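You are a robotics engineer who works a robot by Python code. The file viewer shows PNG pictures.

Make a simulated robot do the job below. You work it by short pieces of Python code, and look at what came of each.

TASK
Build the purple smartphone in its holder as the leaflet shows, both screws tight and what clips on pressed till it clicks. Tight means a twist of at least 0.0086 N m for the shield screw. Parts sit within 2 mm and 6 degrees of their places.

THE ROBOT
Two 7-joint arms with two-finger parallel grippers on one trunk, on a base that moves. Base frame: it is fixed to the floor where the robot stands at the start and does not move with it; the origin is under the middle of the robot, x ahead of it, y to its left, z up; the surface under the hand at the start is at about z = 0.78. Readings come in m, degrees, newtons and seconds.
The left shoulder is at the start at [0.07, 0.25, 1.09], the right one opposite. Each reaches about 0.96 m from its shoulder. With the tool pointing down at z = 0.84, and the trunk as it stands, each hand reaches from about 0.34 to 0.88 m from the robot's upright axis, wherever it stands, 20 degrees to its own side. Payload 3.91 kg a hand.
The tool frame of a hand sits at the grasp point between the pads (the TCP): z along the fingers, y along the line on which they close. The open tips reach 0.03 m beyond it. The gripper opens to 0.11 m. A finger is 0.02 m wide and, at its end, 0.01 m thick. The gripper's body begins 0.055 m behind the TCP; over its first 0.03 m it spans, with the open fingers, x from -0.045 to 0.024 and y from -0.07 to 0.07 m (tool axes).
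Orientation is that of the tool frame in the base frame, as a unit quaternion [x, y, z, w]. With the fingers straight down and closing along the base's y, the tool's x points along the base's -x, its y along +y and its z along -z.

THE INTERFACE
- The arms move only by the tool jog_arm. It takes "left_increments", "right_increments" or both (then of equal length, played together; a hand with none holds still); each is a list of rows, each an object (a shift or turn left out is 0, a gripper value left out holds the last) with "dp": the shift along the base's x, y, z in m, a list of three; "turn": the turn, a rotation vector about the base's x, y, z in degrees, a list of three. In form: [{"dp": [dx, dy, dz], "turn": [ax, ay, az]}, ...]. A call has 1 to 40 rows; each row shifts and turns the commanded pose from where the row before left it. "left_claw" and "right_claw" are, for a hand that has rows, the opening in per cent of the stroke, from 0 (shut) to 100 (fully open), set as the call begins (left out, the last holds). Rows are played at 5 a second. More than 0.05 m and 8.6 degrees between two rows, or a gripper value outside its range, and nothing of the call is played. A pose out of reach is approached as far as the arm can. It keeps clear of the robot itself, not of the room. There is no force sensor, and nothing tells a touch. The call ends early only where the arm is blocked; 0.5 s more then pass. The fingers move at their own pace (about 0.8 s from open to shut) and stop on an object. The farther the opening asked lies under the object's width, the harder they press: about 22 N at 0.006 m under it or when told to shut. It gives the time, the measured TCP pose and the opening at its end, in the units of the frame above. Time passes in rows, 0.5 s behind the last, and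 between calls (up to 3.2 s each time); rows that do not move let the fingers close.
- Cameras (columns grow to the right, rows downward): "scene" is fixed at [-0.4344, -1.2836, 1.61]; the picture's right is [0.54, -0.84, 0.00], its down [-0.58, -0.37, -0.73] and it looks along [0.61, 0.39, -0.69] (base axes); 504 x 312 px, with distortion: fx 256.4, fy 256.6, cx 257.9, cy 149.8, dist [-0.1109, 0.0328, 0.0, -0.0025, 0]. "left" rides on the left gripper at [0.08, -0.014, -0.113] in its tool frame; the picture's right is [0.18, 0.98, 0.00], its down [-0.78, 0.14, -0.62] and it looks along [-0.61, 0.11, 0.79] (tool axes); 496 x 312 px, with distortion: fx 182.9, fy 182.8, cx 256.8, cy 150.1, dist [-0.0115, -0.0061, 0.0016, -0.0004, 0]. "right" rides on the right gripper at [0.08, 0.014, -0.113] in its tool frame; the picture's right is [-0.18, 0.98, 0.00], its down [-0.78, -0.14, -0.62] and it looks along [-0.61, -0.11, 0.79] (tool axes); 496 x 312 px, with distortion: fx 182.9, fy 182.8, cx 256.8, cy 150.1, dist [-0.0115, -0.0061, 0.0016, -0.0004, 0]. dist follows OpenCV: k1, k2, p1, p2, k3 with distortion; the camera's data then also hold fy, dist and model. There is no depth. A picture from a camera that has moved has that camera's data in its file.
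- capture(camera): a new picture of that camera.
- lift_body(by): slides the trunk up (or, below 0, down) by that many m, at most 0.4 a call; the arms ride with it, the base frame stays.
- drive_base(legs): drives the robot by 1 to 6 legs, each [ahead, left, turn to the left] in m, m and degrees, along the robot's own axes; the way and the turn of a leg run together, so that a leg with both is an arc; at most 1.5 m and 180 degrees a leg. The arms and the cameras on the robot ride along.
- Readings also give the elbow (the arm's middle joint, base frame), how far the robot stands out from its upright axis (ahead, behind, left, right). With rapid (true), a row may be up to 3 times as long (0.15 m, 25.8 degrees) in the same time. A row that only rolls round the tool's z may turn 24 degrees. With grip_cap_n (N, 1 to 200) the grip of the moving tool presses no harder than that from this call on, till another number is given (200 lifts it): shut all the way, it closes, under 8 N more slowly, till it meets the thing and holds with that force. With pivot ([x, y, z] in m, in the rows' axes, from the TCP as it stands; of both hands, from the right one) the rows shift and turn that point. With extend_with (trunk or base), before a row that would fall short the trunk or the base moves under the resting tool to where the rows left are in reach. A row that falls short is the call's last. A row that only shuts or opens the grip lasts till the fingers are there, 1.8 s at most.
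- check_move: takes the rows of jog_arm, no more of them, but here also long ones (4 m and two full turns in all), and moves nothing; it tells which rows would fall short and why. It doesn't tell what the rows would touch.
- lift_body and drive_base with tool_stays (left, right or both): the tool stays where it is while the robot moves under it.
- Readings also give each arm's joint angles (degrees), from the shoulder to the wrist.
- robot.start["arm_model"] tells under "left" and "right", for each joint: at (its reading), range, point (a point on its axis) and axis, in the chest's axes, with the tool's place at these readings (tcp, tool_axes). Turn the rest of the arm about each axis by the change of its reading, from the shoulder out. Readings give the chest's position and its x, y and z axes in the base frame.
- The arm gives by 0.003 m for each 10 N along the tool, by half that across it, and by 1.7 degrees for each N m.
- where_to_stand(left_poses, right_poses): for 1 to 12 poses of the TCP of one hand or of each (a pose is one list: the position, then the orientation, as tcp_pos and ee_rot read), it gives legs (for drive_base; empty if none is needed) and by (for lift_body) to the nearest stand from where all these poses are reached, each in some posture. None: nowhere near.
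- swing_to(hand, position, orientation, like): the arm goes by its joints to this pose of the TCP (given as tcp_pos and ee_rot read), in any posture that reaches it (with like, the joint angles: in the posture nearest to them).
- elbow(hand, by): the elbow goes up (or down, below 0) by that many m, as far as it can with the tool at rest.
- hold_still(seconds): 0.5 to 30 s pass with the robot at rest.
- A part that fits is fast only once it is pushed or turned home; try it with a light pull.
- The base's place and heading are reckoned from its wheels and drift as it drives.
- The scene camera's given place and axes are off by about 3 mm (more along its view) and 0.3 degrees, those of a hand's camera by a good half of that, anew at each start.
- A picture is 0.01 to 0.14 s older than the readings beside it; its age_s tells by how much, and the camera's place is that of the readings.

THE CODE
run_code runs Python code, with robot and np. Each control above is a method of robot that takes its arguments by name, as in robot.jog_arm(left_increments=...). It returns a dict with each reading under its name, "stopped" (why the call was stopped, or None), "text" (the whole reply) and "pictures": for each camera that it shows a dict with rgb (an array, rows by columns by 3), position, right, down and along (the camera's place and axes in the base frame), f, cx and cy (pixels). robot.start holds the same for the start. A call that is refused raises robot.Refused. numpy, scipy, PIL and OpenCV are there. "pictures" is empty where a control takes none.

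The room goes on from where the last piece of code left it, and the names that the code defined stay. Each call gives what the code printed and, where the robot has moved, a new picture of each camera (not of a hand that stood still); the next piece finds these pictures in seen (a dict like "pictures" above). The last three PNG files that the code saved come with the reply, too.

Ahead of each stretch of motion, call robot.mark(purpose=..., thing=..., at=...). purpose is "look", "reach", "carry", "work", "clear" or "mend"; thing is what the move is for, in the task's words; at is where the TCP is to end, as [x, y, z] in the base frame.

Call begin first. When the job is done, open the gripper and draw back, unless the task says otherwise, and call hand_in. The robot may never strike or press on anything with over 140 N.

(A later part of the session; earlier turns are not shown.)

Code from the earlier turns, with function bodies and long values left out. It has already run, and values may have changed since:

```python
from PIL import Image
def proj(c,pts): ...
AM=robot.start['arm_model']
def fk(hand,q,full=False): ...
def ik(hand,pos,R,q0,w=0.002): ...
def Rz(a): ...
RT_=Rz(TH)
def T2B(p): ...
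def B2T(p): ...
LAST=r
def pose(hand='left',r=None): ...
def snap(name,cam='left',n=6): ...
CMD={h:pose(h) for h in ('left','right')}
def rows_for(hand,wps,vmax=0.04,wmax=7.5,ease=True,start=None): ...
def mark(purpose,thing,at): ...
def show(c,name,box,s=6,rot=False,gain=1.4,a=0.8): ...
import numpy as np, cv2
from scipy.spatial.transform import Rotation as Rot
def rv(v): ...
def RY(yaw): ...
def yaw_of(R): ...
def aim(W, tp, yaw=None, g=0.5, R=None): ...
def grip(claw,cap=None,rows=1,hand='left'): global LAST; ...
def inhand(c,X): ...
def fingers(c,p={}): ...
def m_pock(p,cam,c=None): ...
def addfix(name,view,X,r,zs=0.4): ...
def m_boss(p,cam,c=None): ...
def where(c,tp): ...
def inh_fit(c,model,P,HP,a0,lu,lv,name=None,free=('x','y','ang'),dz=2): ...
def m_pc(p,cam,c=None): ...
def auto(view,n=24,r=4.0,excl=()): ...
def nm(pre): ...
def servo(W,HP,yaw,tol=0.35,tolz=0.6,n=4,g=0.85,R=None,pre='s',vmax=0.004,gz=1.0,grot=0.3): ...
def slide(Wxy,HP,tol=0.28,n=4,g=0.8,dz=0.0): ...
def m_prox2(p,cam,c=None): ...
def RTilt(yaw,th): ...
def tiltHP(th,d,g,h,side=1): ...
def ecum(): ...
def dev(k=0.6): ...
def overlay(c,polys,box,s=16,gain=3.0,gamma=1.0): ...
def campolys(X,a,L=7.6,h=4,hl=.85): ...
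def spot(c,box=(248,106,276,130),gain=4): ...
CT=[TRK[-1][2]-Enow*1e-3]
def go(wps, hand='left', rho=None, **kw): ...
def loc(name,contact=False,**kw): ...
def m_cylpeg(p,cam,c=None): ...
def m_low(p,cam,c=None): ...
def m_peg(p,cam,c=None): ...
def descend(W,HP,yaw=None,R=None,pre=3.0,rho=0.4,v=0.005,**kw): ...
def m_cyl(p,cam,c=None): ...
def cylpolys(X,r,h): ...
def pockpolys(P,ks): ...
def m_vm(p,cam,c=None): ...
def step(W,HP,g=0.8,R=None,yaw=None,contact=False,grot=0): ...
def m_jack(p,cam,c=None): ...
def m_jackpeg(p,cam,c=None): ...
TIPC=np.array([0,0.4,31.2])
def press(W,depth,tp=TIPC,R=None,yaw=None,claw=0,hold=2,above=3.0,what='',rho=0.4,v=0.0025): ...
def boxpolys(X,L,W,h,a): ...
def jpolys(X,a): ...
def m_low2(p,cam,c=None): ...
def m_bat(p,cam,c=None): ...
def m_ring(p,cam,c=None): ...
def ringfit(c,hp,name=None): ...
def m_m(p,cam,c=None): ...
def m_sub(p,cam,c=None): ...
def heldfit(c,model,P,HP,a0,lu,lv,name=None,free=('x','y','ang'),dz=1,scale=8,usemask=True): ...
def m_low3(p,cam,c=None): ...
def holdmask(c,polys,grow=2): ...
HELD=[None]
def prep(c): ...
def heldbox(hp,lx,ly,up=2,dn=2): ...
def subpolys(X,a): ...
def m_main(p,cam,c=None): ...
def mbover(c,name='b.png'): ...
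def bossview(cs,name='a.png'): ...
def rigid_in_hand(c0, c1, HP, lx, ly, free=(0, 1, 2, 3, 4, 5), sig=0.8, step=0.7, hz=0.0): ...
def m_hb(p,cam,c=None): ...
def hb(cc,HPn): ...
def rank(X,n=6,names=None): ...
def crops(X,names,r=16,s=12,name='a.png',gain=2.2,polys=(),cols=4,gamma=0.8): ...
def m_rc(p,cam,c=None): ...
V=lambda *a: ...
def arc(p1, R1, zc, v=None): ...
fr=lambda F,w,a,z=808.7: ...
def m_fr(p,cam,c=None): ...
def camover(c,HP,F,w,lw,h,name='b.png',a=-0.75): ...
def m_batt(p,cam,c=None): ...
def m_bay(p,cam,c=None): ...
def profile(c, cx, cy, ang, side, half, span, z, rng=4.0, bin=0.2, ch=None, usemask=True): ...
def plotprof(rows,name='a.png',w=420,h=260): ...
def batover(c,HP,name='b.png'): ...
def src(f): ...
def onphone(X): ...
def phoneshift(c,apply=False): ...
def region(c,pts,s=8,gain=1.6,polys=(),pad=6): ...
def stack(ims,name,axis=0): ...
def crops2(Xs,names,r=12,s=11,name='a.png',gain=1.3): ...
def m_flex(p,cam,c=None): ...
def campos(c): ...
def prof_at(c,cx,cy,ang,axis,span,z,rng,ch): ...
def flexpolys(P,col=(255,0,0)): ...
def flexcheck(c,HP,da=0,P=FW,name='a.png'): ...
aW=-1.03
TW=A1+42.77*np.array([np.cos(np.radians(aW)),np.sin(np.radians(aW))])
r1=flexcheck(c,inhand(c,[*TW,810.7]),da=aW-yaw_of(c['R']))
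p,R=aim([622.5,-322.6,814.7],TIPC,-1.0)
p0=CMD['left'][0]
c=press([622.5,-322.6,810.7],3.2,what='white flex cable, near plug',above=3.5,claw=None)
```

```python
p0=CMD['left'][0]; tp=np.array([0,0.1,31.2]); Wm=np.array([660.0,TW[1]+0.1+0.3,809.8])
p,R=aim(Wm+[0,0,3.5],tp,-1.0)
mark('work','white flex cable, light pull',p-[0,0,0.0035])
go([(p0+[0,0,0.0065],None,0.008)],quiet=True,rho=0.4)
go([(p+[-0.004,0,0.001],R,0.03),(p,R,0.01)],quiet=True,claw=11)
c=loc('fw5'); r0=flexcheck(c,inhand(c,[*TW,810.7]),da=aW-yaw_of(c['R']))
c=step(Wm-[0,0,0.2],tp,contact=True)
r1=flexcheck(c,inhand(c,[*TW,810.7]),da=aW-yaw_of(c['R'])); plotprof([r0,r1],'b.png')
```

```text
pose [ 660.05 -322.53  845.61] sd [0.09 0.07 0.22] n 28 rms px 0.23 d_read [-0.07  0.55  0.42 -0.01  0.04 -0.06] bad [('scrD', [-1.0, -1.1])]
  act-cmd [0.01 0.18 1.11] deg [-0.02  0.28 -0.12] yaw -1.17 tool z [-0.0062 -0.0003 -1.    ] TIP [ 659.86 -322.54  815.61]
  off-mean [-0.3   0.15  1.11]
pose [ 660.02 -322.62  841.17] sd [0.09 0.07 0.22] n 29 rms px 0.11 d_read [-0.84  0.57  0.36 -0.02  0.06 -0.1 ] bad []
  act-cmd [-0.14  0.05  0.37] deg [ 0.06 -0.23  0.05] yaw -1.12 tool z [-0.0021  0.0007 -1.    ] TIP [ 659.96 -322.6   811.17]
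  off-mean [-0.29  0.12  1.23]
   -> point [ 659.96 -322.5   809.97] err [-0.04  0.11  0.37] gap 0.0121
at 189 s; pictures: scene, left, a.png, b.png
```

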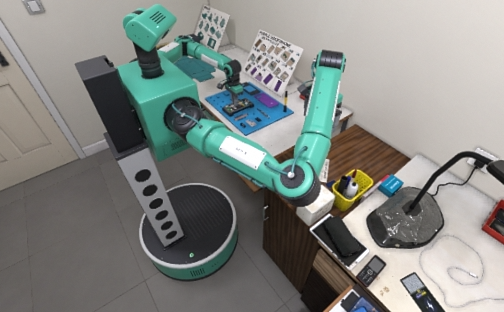

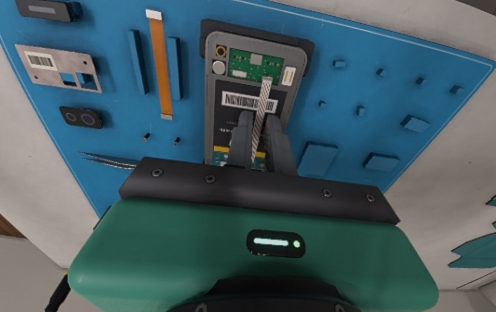

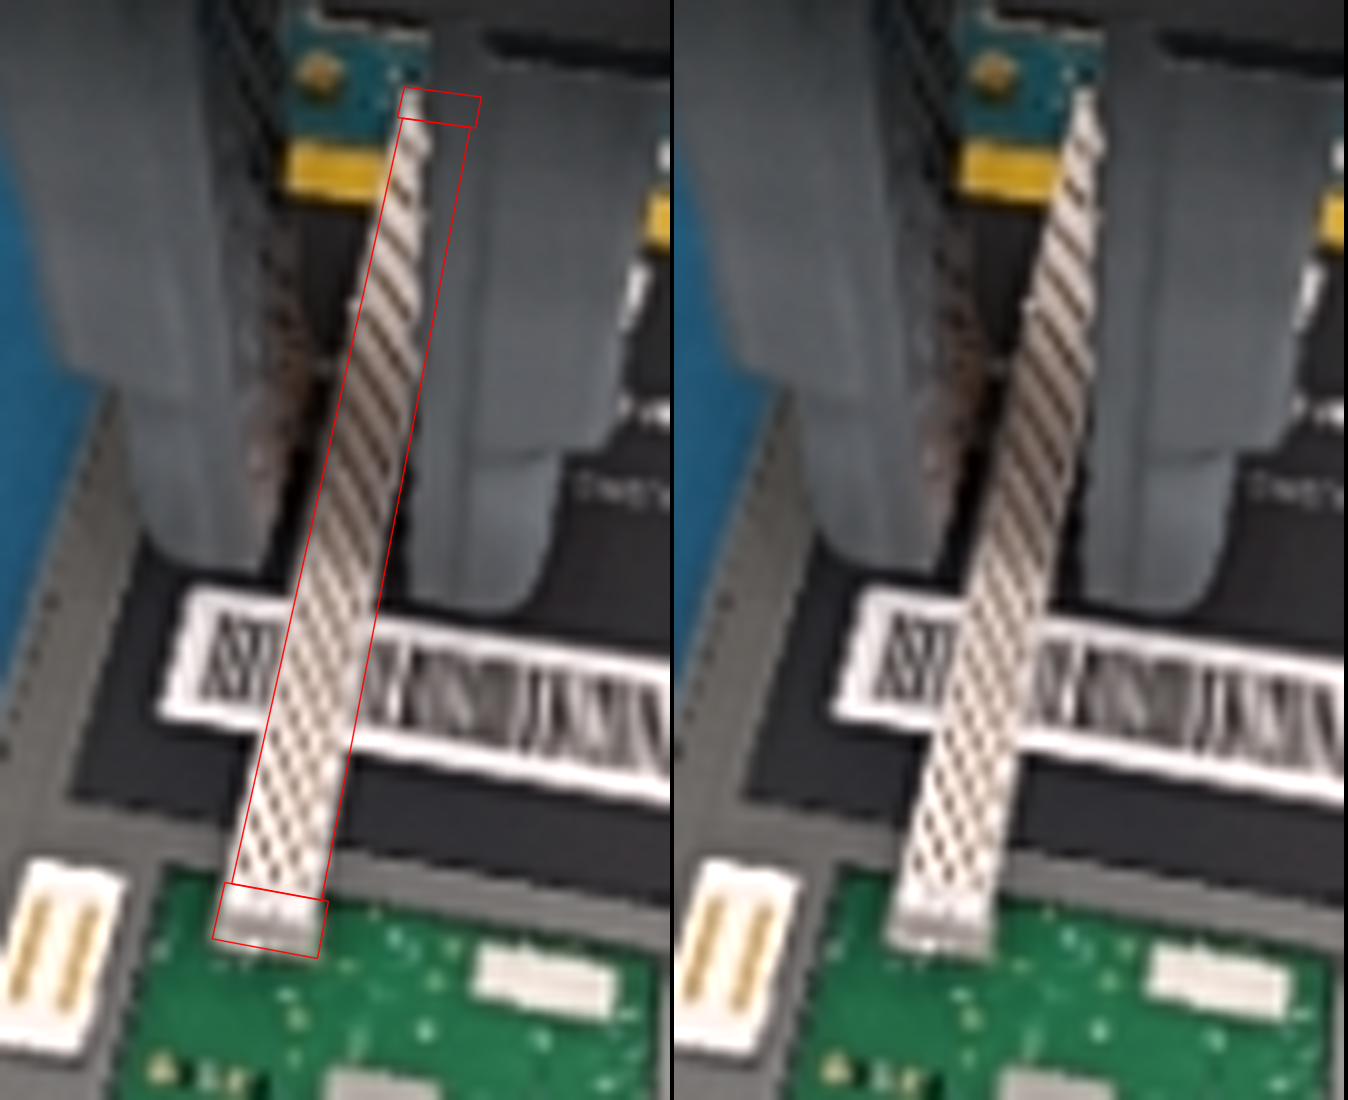

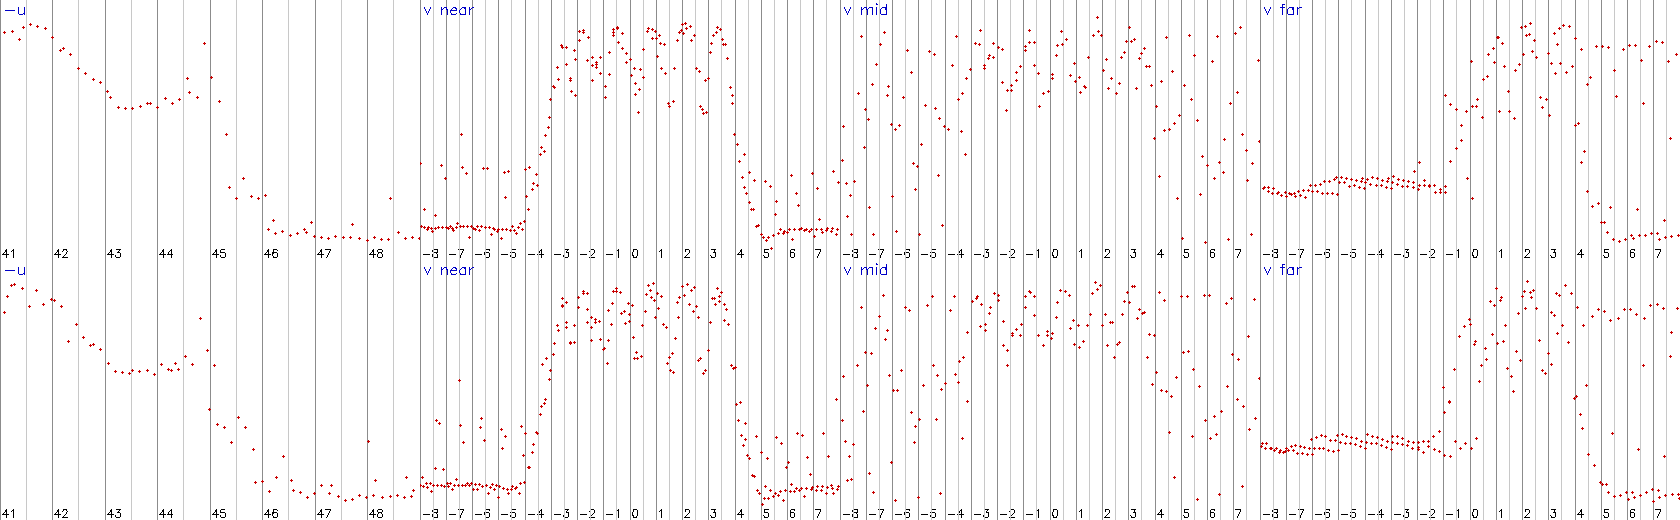

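```python
c0=c; p0=CMD['left'][0]
go([(p0+[0,0,-0.0004],None,0.003)],claw=0,grip_cap_n=2.5,hold=4,quiet=True)
c1=loc('fw6',contact=True); print('gap',c1['gap'])
p0=CMD['left'][0]; go([(p0+[0,0,0.0024],None,0.0012)],quiet=True)
c=loc('fw7',contact=True); print('gap',c['gap'])
rs=[flexcheck(cc,inhand(cc,[*TW,810.7]),da=aW-yaw_of(cc['R'])) for cc in (c0,c1,c)]; plotprof(rs,'b.png')
```

```text
pose [ 660.   -322.75  841.09] sd [0.09 0.08 0.23] n 29 rms px 0.22 d_read [-0.24  1.47  0.53 -0.05  0.06 -0.14] bad [('Abatt2', [0.7, 0.2]), ('Abatt3', [0.9, -0.1])]
  act-cmd [-0.02 -0.13  0.31] deg [-0.08 -0.13  0.02] yaw -1.10 tool z [ 0.0001 -0.0007 -1.    ] TIP [ 660.01 -322.77  811.09]
  off-mean [-0.31 -0.02  1.54]
gap 0.0063
pose [ 659.83 -322.81  841.09] sd [0.1  0.08 0.22] n 29 rms px 0.24 d_read [ 0.04  1.12  0.42 -0.02  0.1  -0.22] bad [('Abatt3', [0.9, 0.0])]
  act-cmd [-0.17 -0.05 -2.4 ] deg [ 0.11  0.09 -0.1 ] yaw -1.20 tool z [-0.0015  0.0012 -1.    ] TIP [ 659.79 -322.77  811.09]
  off-mean [-0.48 -0.07 -0.86]
gap 0.0062
at 191 s; pictures: scene, left, a.png, b.png
```

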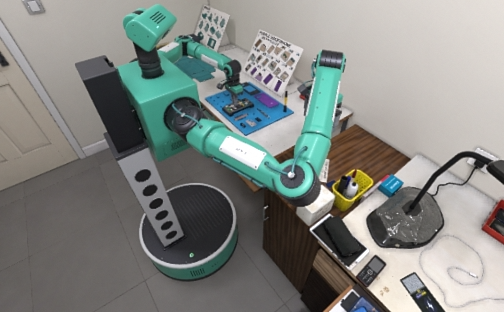

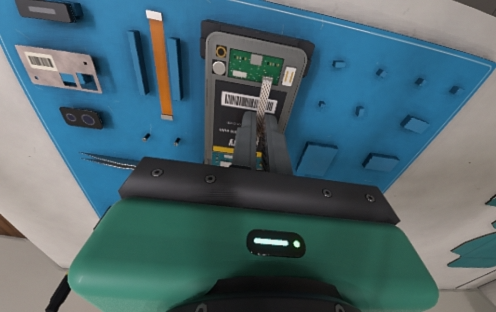

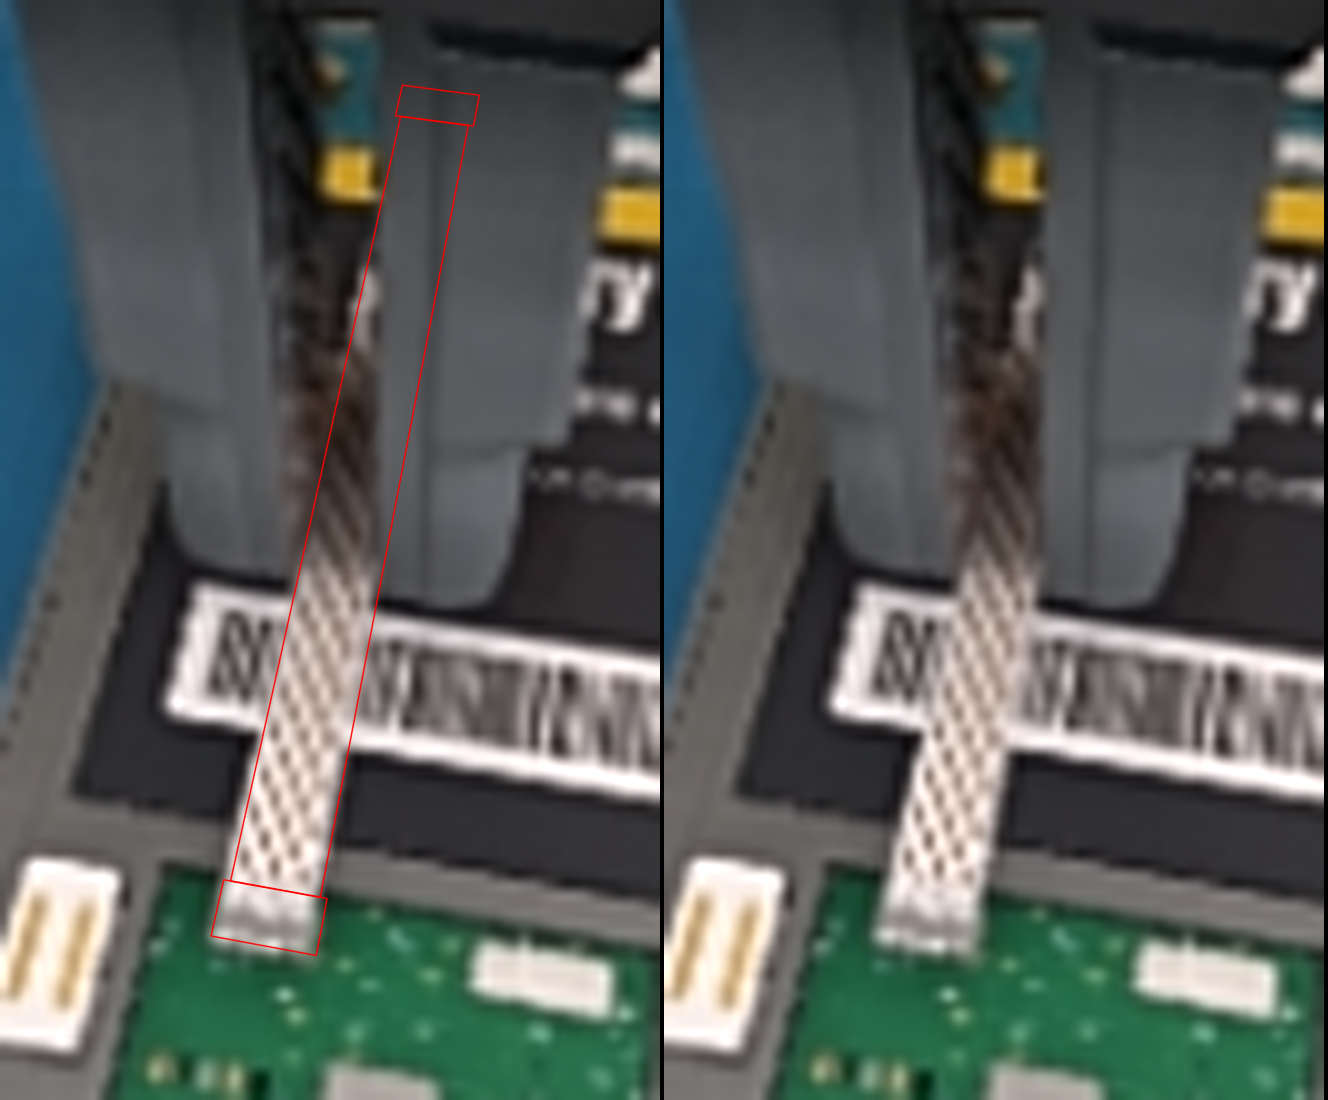

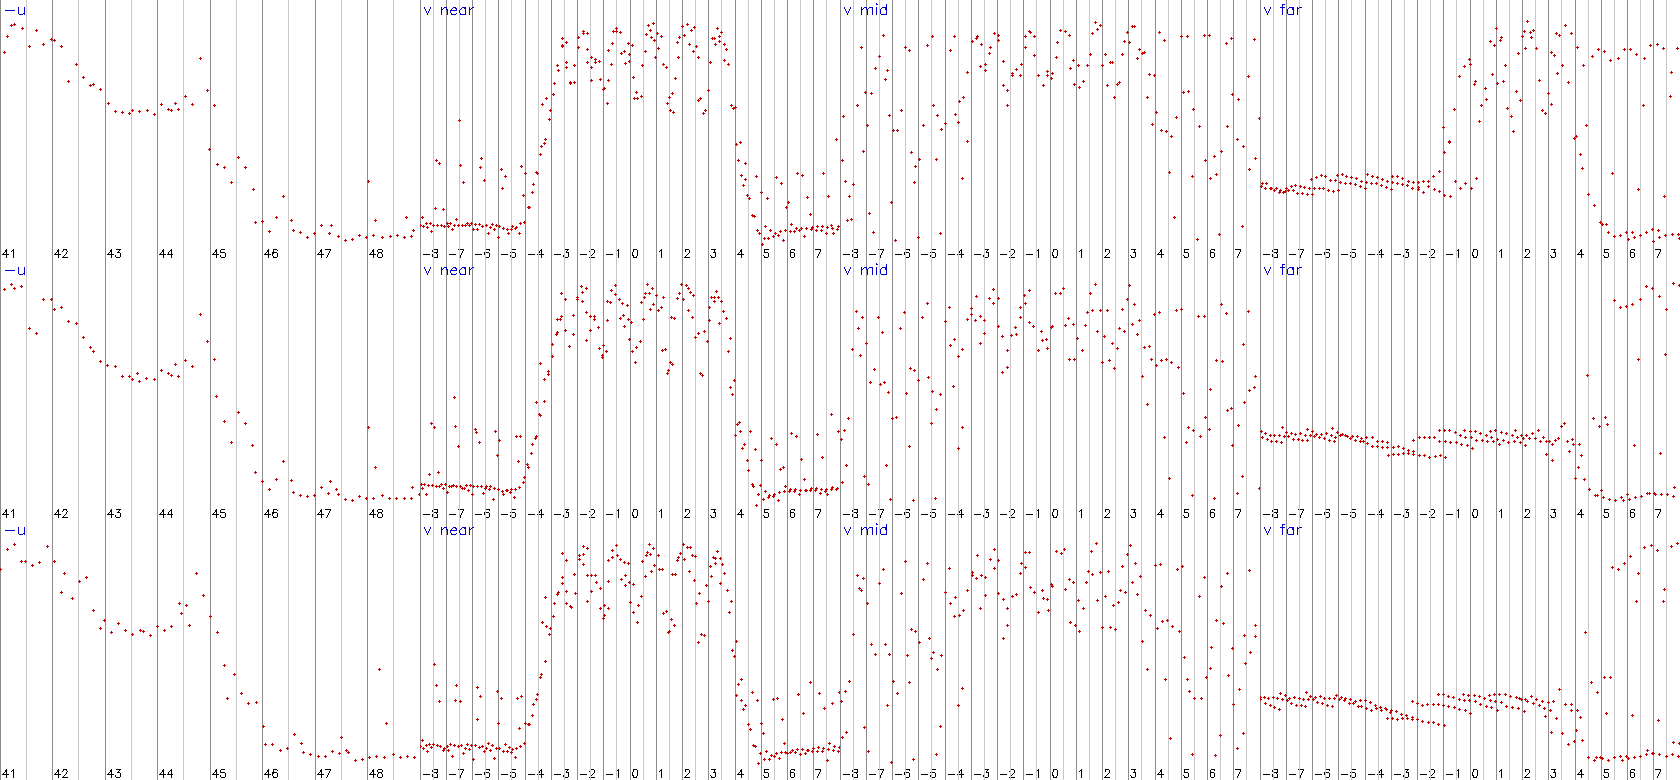

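```python
p0=CMD['left'][0]; go([(p0+[0,0,0.0012],None,0.0012)],quiet=True)
c=loc('fw8',contact=True); print('gap',c['gap'])
rs=[flexcheck(cc,inhand(cc,[*TW,810.7]),da=aW-yaw_of(cc['R'])) for cc in (c1,c)]; plotprof(rs,'b.png')
import copy
cc=copy.deepcopy(c); phoneshift(cc)
```

```text
pose [ 660.44 -322.26  842.82] sd [0.1  0.08 0.22] n 29 rms px 0.27 d_read [-0.47  0.74  0.27  0.01  0.09 -0.21] bad [('Abatt3', [0.8, 0.1]), ('Abatt4', [1.0, 0.1])]
  act-cmd [0.61 0.55 0.53] deg [-0.03  0.01  0.01] yaw -1.18 tool z [-0.0016  0.0006 -1.    ] TIP [ 660.39 -322.24  812.82]
  off-mean [ 0.13  0.48 -0.33]
gap 0.0
pose [ 659.88 -322.06  842.97] sd [0.21 0.19 0.33] n 14 rms px 0.12 d_read [-1.03  0.93  0.42 -0.   -0.   -0.08] bad []
phone shift [-0.43 -0.3  -0.39] n 15 rms 0.20
at 191 s; pictures: scene, left, a.png, b.png
```

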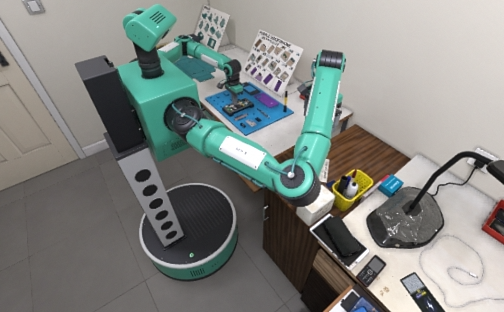

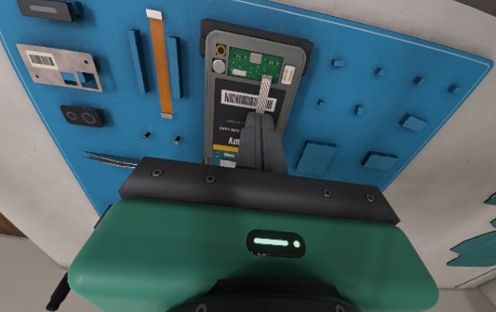

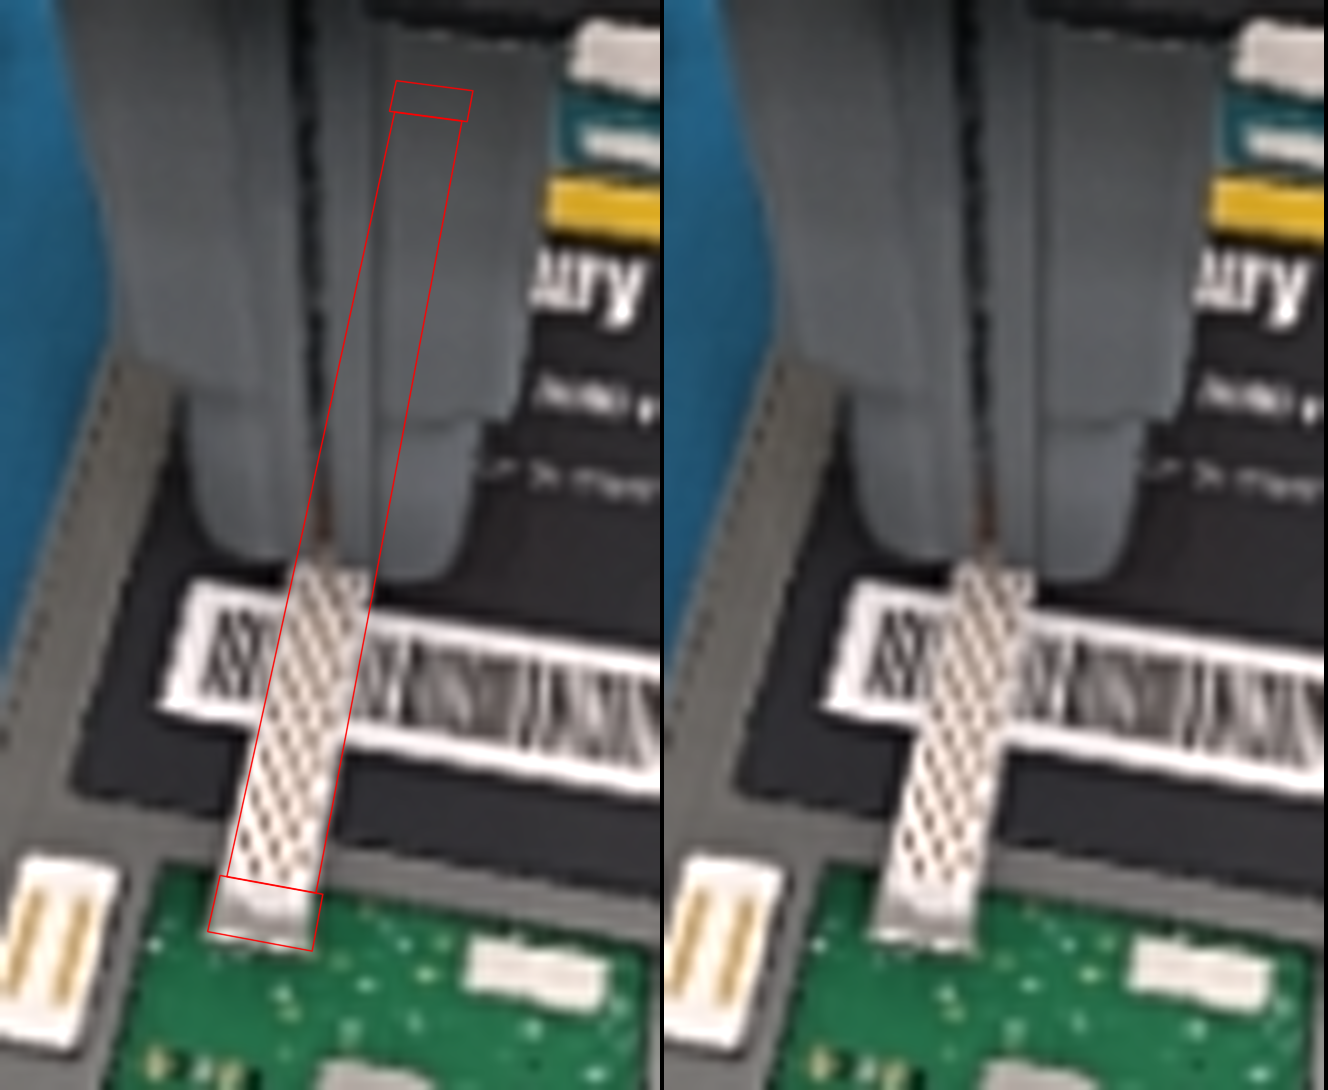

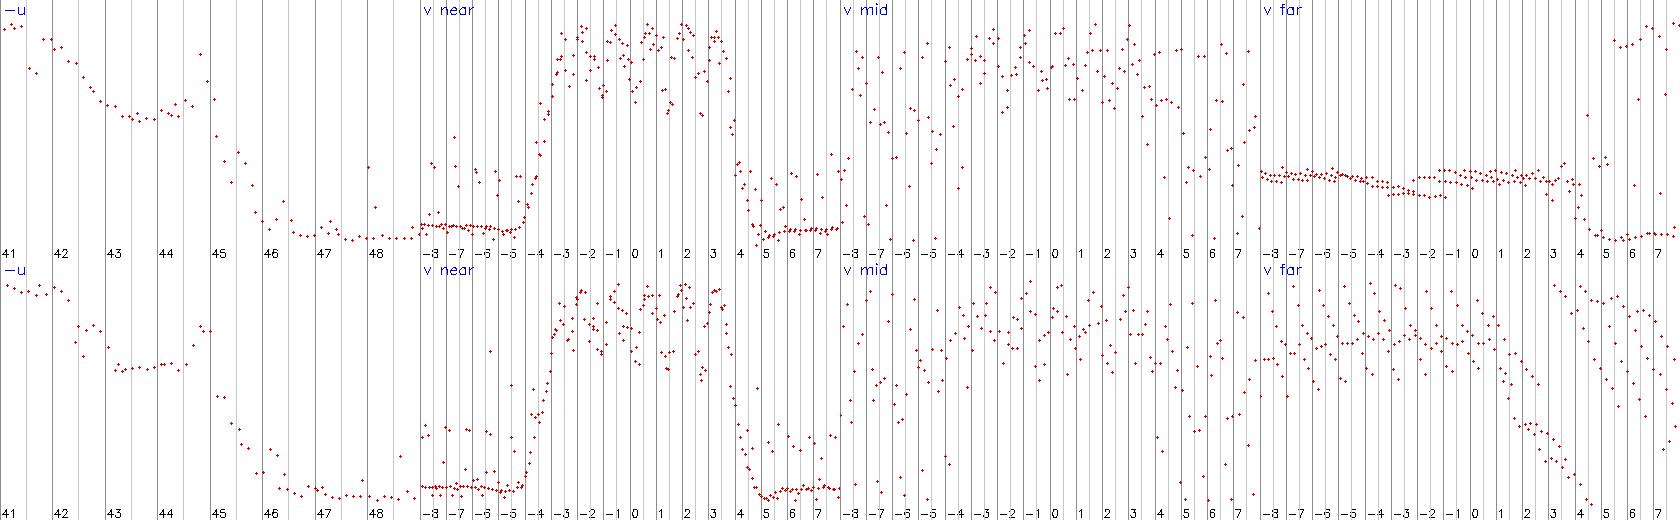

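```python
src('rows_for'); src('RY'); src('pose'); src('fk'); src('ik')
RLh=rv([-90,0,0])@RY(0); RRh=rv([90,0,0])@RY(-90)
print(RLh.round(2),RRh.round(2))
def quatB(R): return [float(x) for x in Rot.from_matrix(Rz(-20)@R).as_quat()]
print(T2B(np.array([0.66,-0.322,0.843])),LAST['left_tcp_pos'],quatB(CMD['left'][1]),LAST['left_ee_rot'])
```

```text
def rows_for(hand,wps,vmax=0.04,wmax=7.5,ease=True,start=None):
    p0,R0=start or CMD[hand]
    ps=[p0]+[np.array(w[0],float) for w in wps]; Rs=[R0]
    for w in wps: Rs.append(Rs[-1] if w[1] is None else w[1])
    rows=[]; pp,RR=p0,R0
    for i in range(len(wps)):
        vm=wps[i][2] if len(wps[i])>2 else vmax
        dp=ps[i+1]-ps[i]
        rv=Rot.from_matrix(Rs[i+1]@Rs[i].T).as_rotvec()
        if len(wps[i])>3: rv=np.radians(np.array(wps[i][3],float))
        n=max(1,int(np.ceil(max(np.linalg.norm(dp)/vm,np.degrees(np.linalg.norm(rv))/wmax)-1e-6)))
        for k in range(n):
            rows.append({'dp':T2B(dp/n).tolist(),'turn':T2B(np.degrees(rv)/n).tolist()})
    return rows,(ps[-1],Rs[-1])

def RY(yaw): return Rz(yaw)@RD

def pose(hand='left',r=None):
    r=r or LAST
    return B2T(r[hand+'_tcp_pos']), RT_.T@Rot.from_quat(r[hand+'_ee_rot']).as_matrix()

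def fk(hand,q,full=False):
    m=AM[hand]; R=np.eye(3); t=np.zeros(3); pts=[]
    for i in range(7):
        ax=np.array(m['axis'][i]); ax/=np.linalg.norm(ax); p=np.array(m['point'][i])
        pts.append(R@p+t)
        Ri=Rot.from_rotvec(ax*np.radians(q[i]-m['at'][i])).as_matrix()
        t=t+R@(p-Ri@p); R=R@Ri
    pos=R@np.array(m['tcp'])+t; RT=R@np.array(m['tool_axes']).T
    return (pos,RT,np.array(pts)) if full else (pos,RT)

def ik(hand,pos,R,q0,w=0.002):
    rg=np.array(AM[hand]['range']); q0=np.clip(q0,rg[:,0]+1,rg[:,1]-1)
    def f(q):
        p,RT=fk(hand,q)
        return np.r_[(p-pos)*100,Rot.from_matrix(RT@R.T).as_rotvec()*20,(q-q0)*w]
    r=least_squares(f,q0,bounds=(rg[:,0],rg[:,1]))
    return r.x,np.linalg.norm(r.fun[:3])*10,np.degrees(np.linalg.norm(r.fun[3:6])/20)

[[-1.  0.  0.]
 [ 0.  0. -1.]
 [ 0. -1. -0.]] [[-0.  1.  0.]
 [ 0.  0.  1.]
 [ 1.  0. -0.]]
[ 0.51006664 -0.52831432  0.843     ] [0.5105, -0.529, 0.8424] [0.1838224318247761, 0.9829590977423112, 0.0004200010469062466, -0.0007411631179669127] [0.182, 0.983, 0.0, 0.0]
at 191 s; pictures: none, as the robot has not moved
```

```python
print(AM['left']['range'],AM['right']['range'])
CP=B2T(LAST['chest position']); CA=RT_.T@np.array(LAST['chest axes']).T
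def ikT(hand,p,R,q0): return ik(hand,CA.T@(np.array(p)-CP),CA.T@R,np.array(q0,float))
def track(hand,poses,q0,n=6):
    q=np.array(q0,float); p0,R0=poses[0]
    for p1,R1 in poses[1:]:
        r_=Rot.from_matrix(R1@R0.T).as_rotvec(degrees=True)
        for k in range(1,n+1): q,e,ea=ikT(hand,p0+(p1-p0)*k/n,rv(r_*k/n)@R0,q)
        pts=fk(hand,q,True)[2]@CA.T+CP
        print(hand,np.round(p1,3),'q',q.round(0),'err %.1f %.1f'%(e,ea),'elbow',pts[3].round(2),'wrist',pts[5].round(2)); p0,R0=p1,R1
    return q
H=np.array([0.62,-0.40,0.99])
track('left',[CMD['left'],(np.array([0.655,-0.30,0.90]),RY(0)),(H+[0,0.16,0],RLh),(H+[0,0.03,0],RLh)],LAST['left_joint angles'])
track('right',[CMD['right'],(np.array([0.637,-0.55,0.95]),RY(-91)),(np.array([0.637,-0.413,0.82]),RY(-91)),(np.array([0.637,-0.413,0.88]),RY(-91)),(H-[0,0.03,0],RRh)],LAST['right_joint angles'])
x=go([(np.array([0.655,-0.30,0.90]),RY(0)),(H+[0,0.16,0],RLh),(H+[0,0.03,0],RLh)],check=True)
x=go([(np.array([0.637,-0.55,0.95]),RY(-91)),(np.array([0.637,-0.413,0.83]),RY(-91)),(np.array([0.637,-0.413,0.88]),RY(-91)),(H-[0,0.03,0],RRh)],hand='right',check=True,vmax=0.048,wmax=8.5)
```

```text
[[-66.0, 170.0], [-23.0, 147.0], [-147.0, 147.0], [2.0, 144.0], [-164.0, 164.0], [-115.0, 115.0], [-172.0, 172.0]] [[-66.0, 170.0], [-23.0, 147.0], [-147.0, 147.0], [2.0, 144.0], [-164.0, 164.0], [-115.0, 115.0], [-172.0, 172.0]]
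left [ 0.655 -0.3    0.9  ] q [  90.   44.  -90.  121.  -90.   90. -103.] err 0.0 0.0 elbow [0.55 0.06 1.09] wrist [ 0.65 -0.3   1.09]
left [ 0.62 -0.24  0.99] q [  19.   69.  -25.  121.  -24.   53. -172.] err 0.0 0.0 elbow [0.32 0.16 0.96] wrist [ 0.62 -0.05  0.99]
left [ 0.62 -0.37  0.99] q [  36.   55.  -44.  127.  -45.   36. -155.] err 0.0 0.0 elbow [0.4  0.11 0.9 ] wrist [ 0.62 -0.18  0.99]
right [ 0.637 -0.55   0.95 ] q [103.  34. -97. 120. -80.  85.  -3.] err 0.0 0.0 elbow [ 0.59 -0.92  1.17] wrist [ 0.64 -0.55  1.14]
right [ 0.637 -0.413  0.82 ] q [  91.   12. -104.  107.  -93.   77.    6.] err 0.0 0.0 elbow [ 0.65 -0.77  1.1 ] wrist [ 0.64 -0.41  1.01]
right [ 0.637 -0.413  0.88 ] q [ 96.  13. -99. 108. -87.  80.   6.] err 0.0 0.0 elbow [ 0.65 -0.78  1.13] wrist [ 0.64 -0.41  1.07]
right [ 0.62 -0.43  0.99] q [ 49.  41. -61. 125. -68.  23. -44.] err 0.0 0.0 elbow [ 0.5  -0.96  0.89] wrist [ 0.62 -0.62  0.99]
18 every row is in reach
28 right hand would fall short: row 14, 15 (row 14: the arm would meet the other arm; short by 0.036 m and 0.0 degrees; another posture of the arm reaches the last pose; with extend_with the robot looks for a place from which the rows are in reach)
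at 191 s; pictures: scene
```

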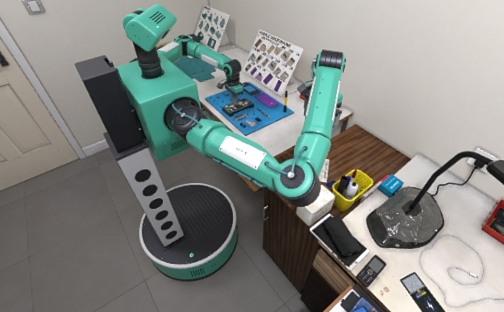

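```python
cr=snap('R5','right',n=3); cs=snap('S5','scene',n=3)
Image.fromarray(cv2.resize(cr['rgb'],None,fx=2.6,fy=2.6,interpolation=cv2.INTER_CUBIC)[::-1,::-1]).save('a.png')
im=cv2.resize(cs['rgb'],None,fx=3,fy=3,interpolation=cv2.INTER_CUBIC)
for X in ([0.5,-0.96,0.89],[0.5,-0.96,0.78],[0.62,-0.93,0.78],[0.62,-0.62,0.78]):
    uv=proj(cs,np.array(X))*3+1; cv2.circle(im,tuple(uv.astype(int)),5,(255,0,0),-1)
Image.fromarray(im).save('b.png')
```

```text
at 191 s; pictures: a.png, b.png
```

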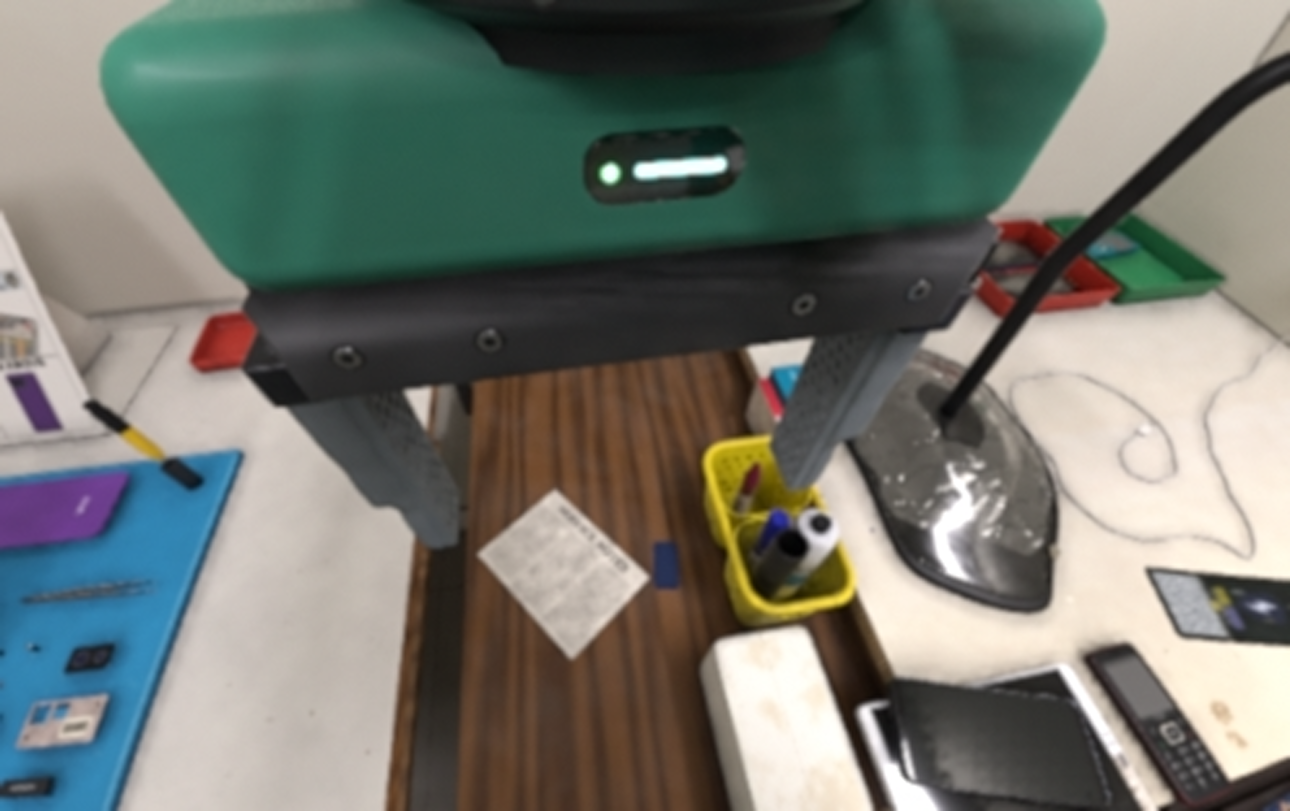

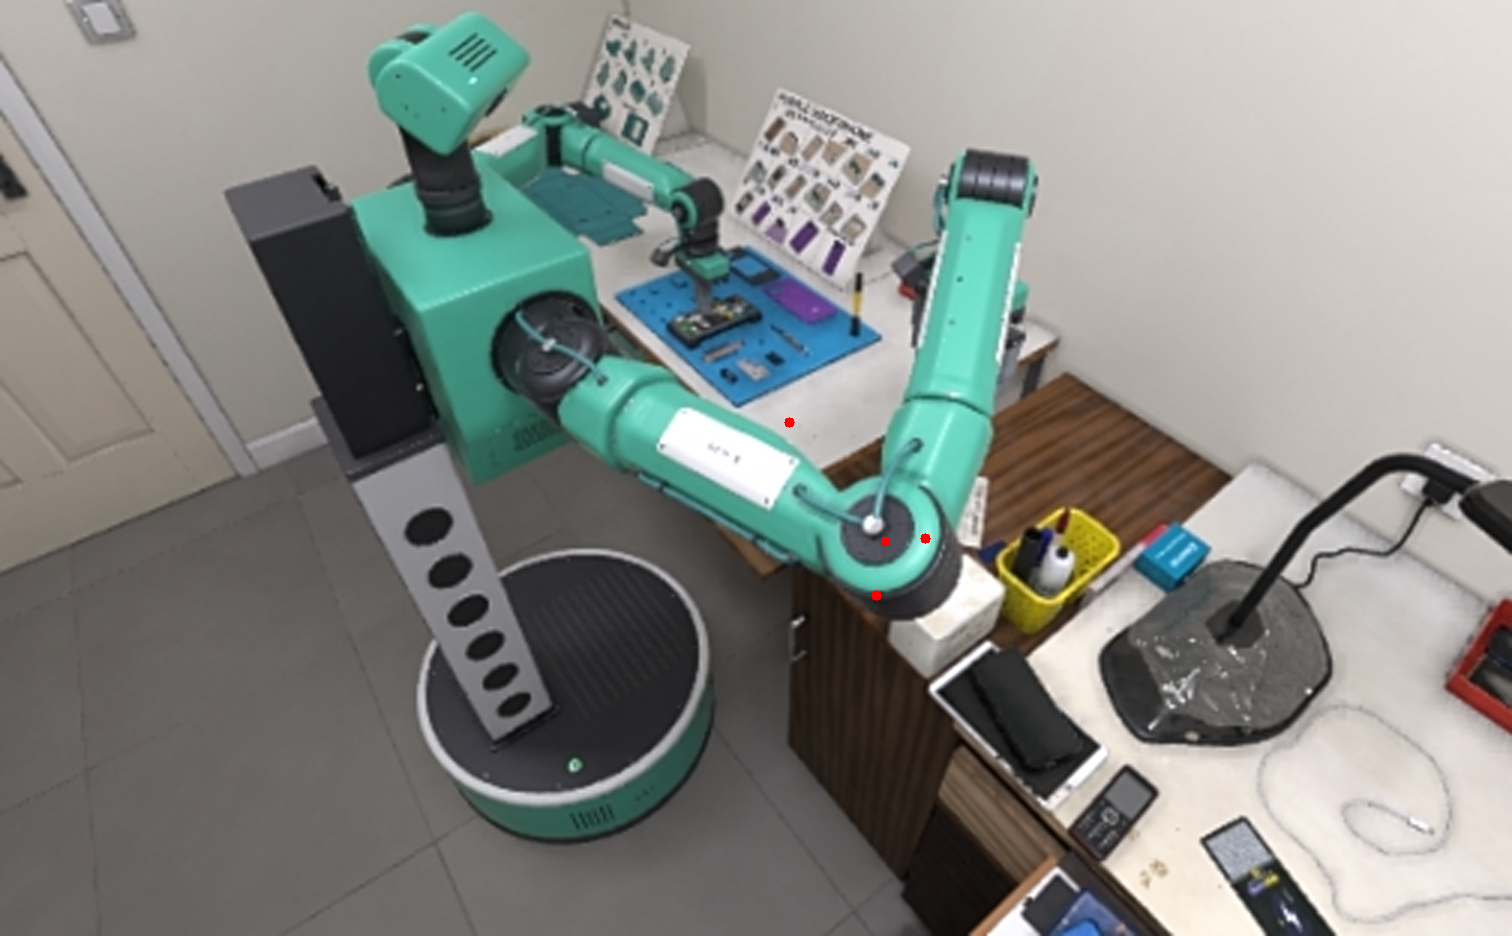

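```python
def go2(wl,wr,cl=None,cr=None,check=False,lead=(0,0),hold=0,vmax=0.045,wmax=8.0,**kw):
    global LAST
    rl,el=rows_for('left',wl,vmax=vmax,wmax=wmax); rr,er=rows_for('right',wr,vmax=vmax,wmax=wmax); Z={'dp':[0,0,0]}
    rl=[Z]*lead[0]+rl; rr=[Z]*lead[1]+rr; n=max(len(rl),len(rr))+hold; rl+=[Z]*(n-len(rl)); rr+=[Z]*(n-len(rr))
    if check: x=robot.check_move(left_increments=rl,right_increments=rr); print(n,x['text']); return x
    a={}
    if cl is not None: a['left_claw']=cl
    if cr is not None: a['right_claw']=cr
    p0=CMD['left'][0].copy(); LAST=robot.jog_arm(left_increments=rl,right_increments=rr,**a,**kw)
    if LAST['stopped']: print('STOPPED',LAST['stopped'])
    CT[0]=CT[0]+el[0]-p0
    for h,e in(('left',el),('right',er)):
        p,R=pose(h); CMD[h]=e if not LAST['stopped'] else (p,R)
        print(h,'t=%.1f'%LAST['clock'],'p',(p*1e3).round(1),'err',((p-e[0])*1e3).round(1),Rot.from_matrix(R@e[1].T).as_rotvec(degrees=True).round(2),'gap',LAST[h+'_finger_gap'],'q',LAST[h+'_joint angles'],'elbow',B2T(LAST[h+'_elbow']).round(2))
    return LAST
H=np.array([0.62,-0.40,1.05]); FOx=np.array([637.4,-412.55,789.7])
CMD['right']=pose('right'); p0=CMD['left'][0]
wl=[(p0+[0,0,0.012],None,0.012),(np.array([0.655,-0.295,0.905]),rv([-8,0,0])@RY(-1)),(H+[0,0.18,0],RLh)]
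ph=np.array([0.6374,-0.41255,0.7871+0.0312+0.022])
wr=[(np.array([0.637,-0.50,0.95]),RY(-91)),(ph+[0,-0.01,0.025],RY(-91)),(ph,RY(-91),0.015)]
x=go2(wl,wr,check=True)
```

```text
17 every row is in reach
at 191 s; pictures: scene
```

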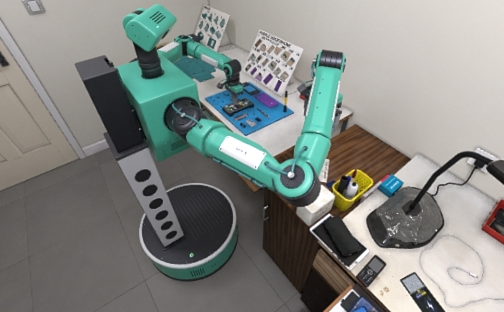

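```python
mark('reach','orange flex cable',ph-[0,0,0.0215])
go2(wl,wr,cl=17,cr=90,grip_cap_n=200)
cr=snap('R6','right',n=6)
FO=dict(x=637.4,y=-412.55,ang=-1.0,D=85.5,cw=4.6,cl=11.5,sw=10.2,z=789.7,h=2.6,zs=788.0,ts=0.7)
ptsO=[[u,v,789] for u in(572,712) for v in(-385,-440)]
stack([region(cr,ptsO,s=8,gain=1.2,polys=flexpolys(FO))],'a.png')
```

```text
left t=196.3 p [ 618.9 -219.4 1050.7] err [-1.1  0.6  0.7] [-0.35  0.6   0.13] gap 0.0192 q [28.2, 77.7, -28.2, 122.6, -13.4, 52.4, -172.1] elbow [0.31 0.18 1.01]
right t=196.3 p [ 634.4 -412.9  843.1] err [-3.  -0.4  2.8] [-0.23 -0.12 -0.19] gap 0.0991 q [96.2, 11.7, -104.4, 108.5, -88.6, 75.8, 7.3] elbow [ 0.65 -0.77  1.12]
at 196 s; pictures: scene, right, left, a.png
```

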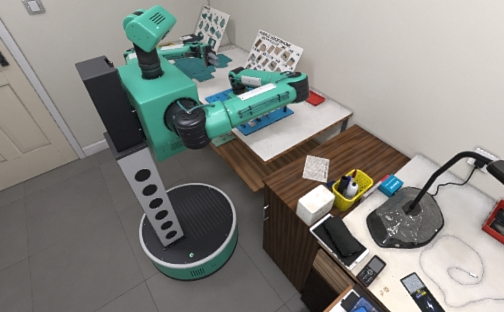

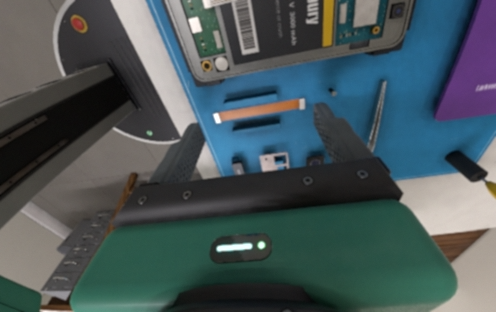

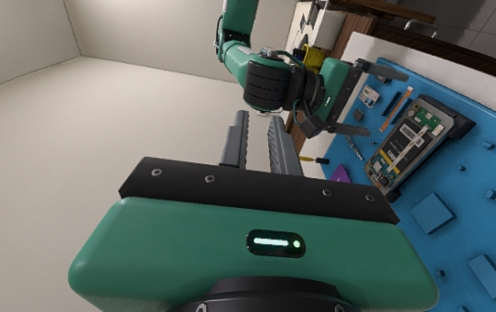

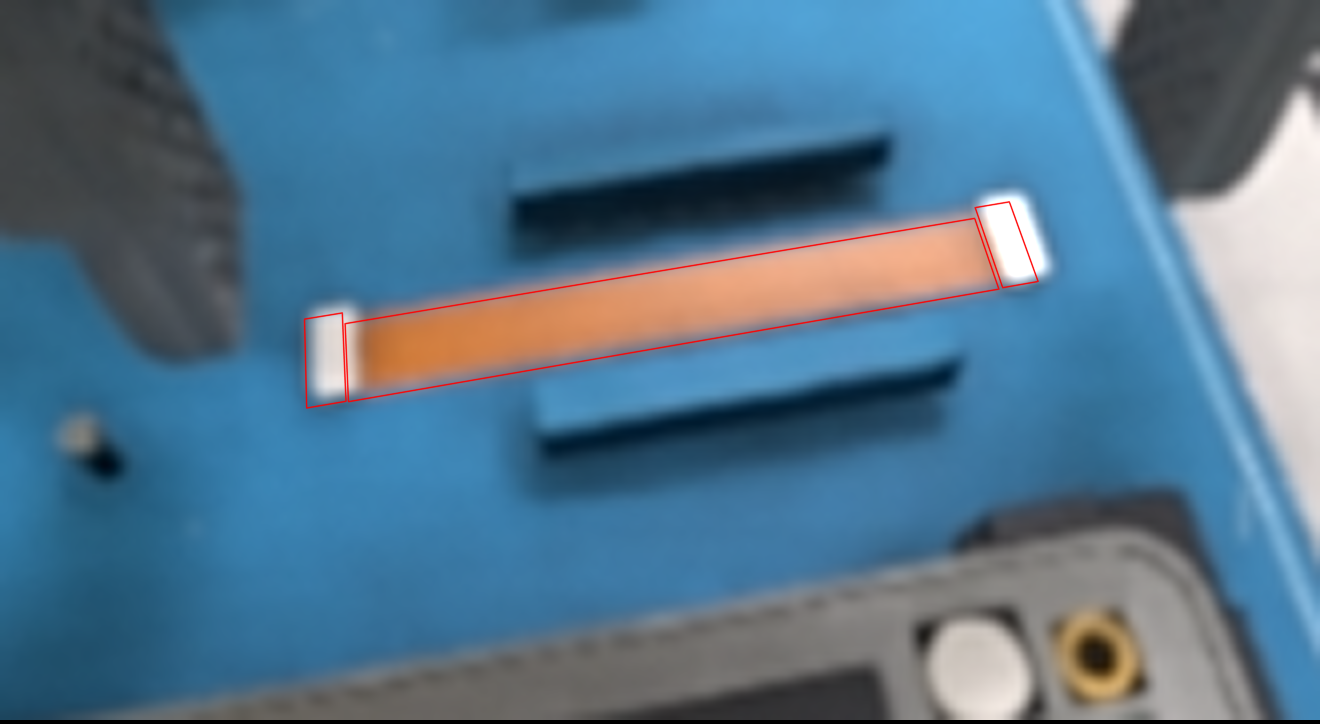

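```python
p0,R0=pose('right'); CMD['right']=(p0,R0)
pt=np.array([0.6366,-0.4132,0.8185])
go([(pt+[0,0,0.005],rv([0.15,0.1,0.15])@R0,0.008),(pt,None,0.0025)],hand='right')
cr=snap('R7','right',n=6)
stack([region(cr,ptsO,s=8,gain=1.2,polys=flexpolys(FO))],'a.png')
```

```text
t=197.5 p [ 0.6397 -0.4109  0.8193] err mm [3.1 2.3 0.8] deg [0.18 0.37 0.26] gap 0.099 q [93.9, 11.4, -105.9, 106.9, -90.6, 74.3, 5.9]
at 198 s; pictures: scene, right, a.png
```

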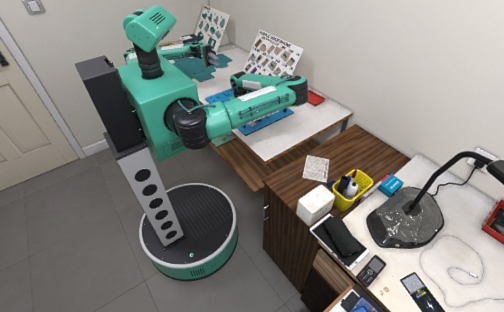

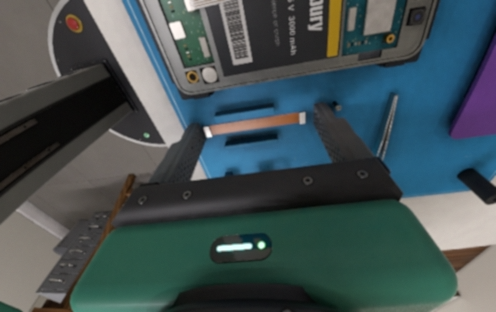

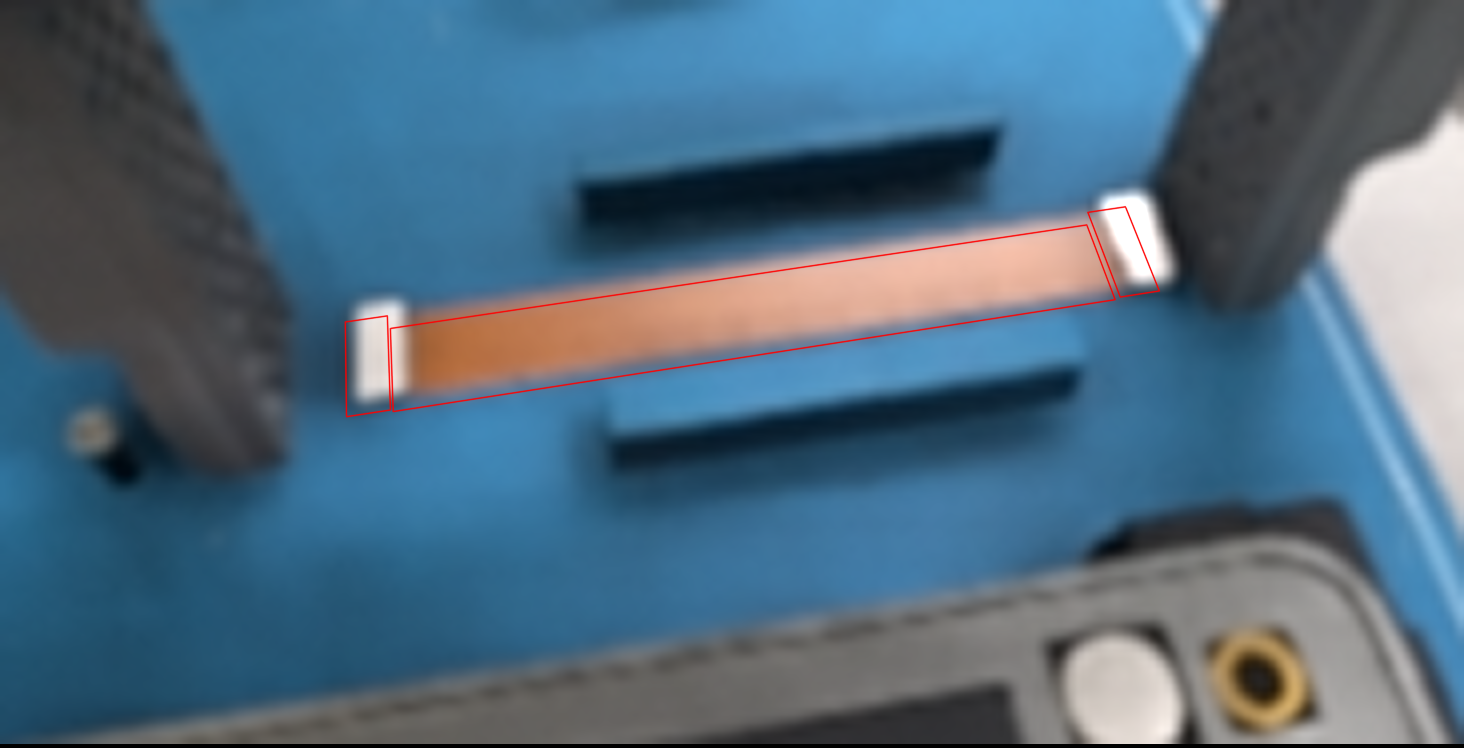

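```python
p0,R0=pose('right'); CMD['right']=(p0,R0)
go([(p0+np.array([-3.6,-2.6,-0.9])*1e-3,None,0.003)],hand='right')
cr=snap('R8','right',n=6)
stack([region(cr,ptsO,s=8,gain=1.2,polys=flexpolys(FO))],'a.png')
```

```text
t=198.3 p [ 0.6363 -0.4136  0.8173] err mm [ 0.2 -0.1 -1.1] deg [ 0.06 -0.32  0.32] gap 0.0992 q [93.9, 11.7, -106.1, 107.9, -91.2, 74.1, 6.6]
at 198 s; pictures: scene, right, a.png
```

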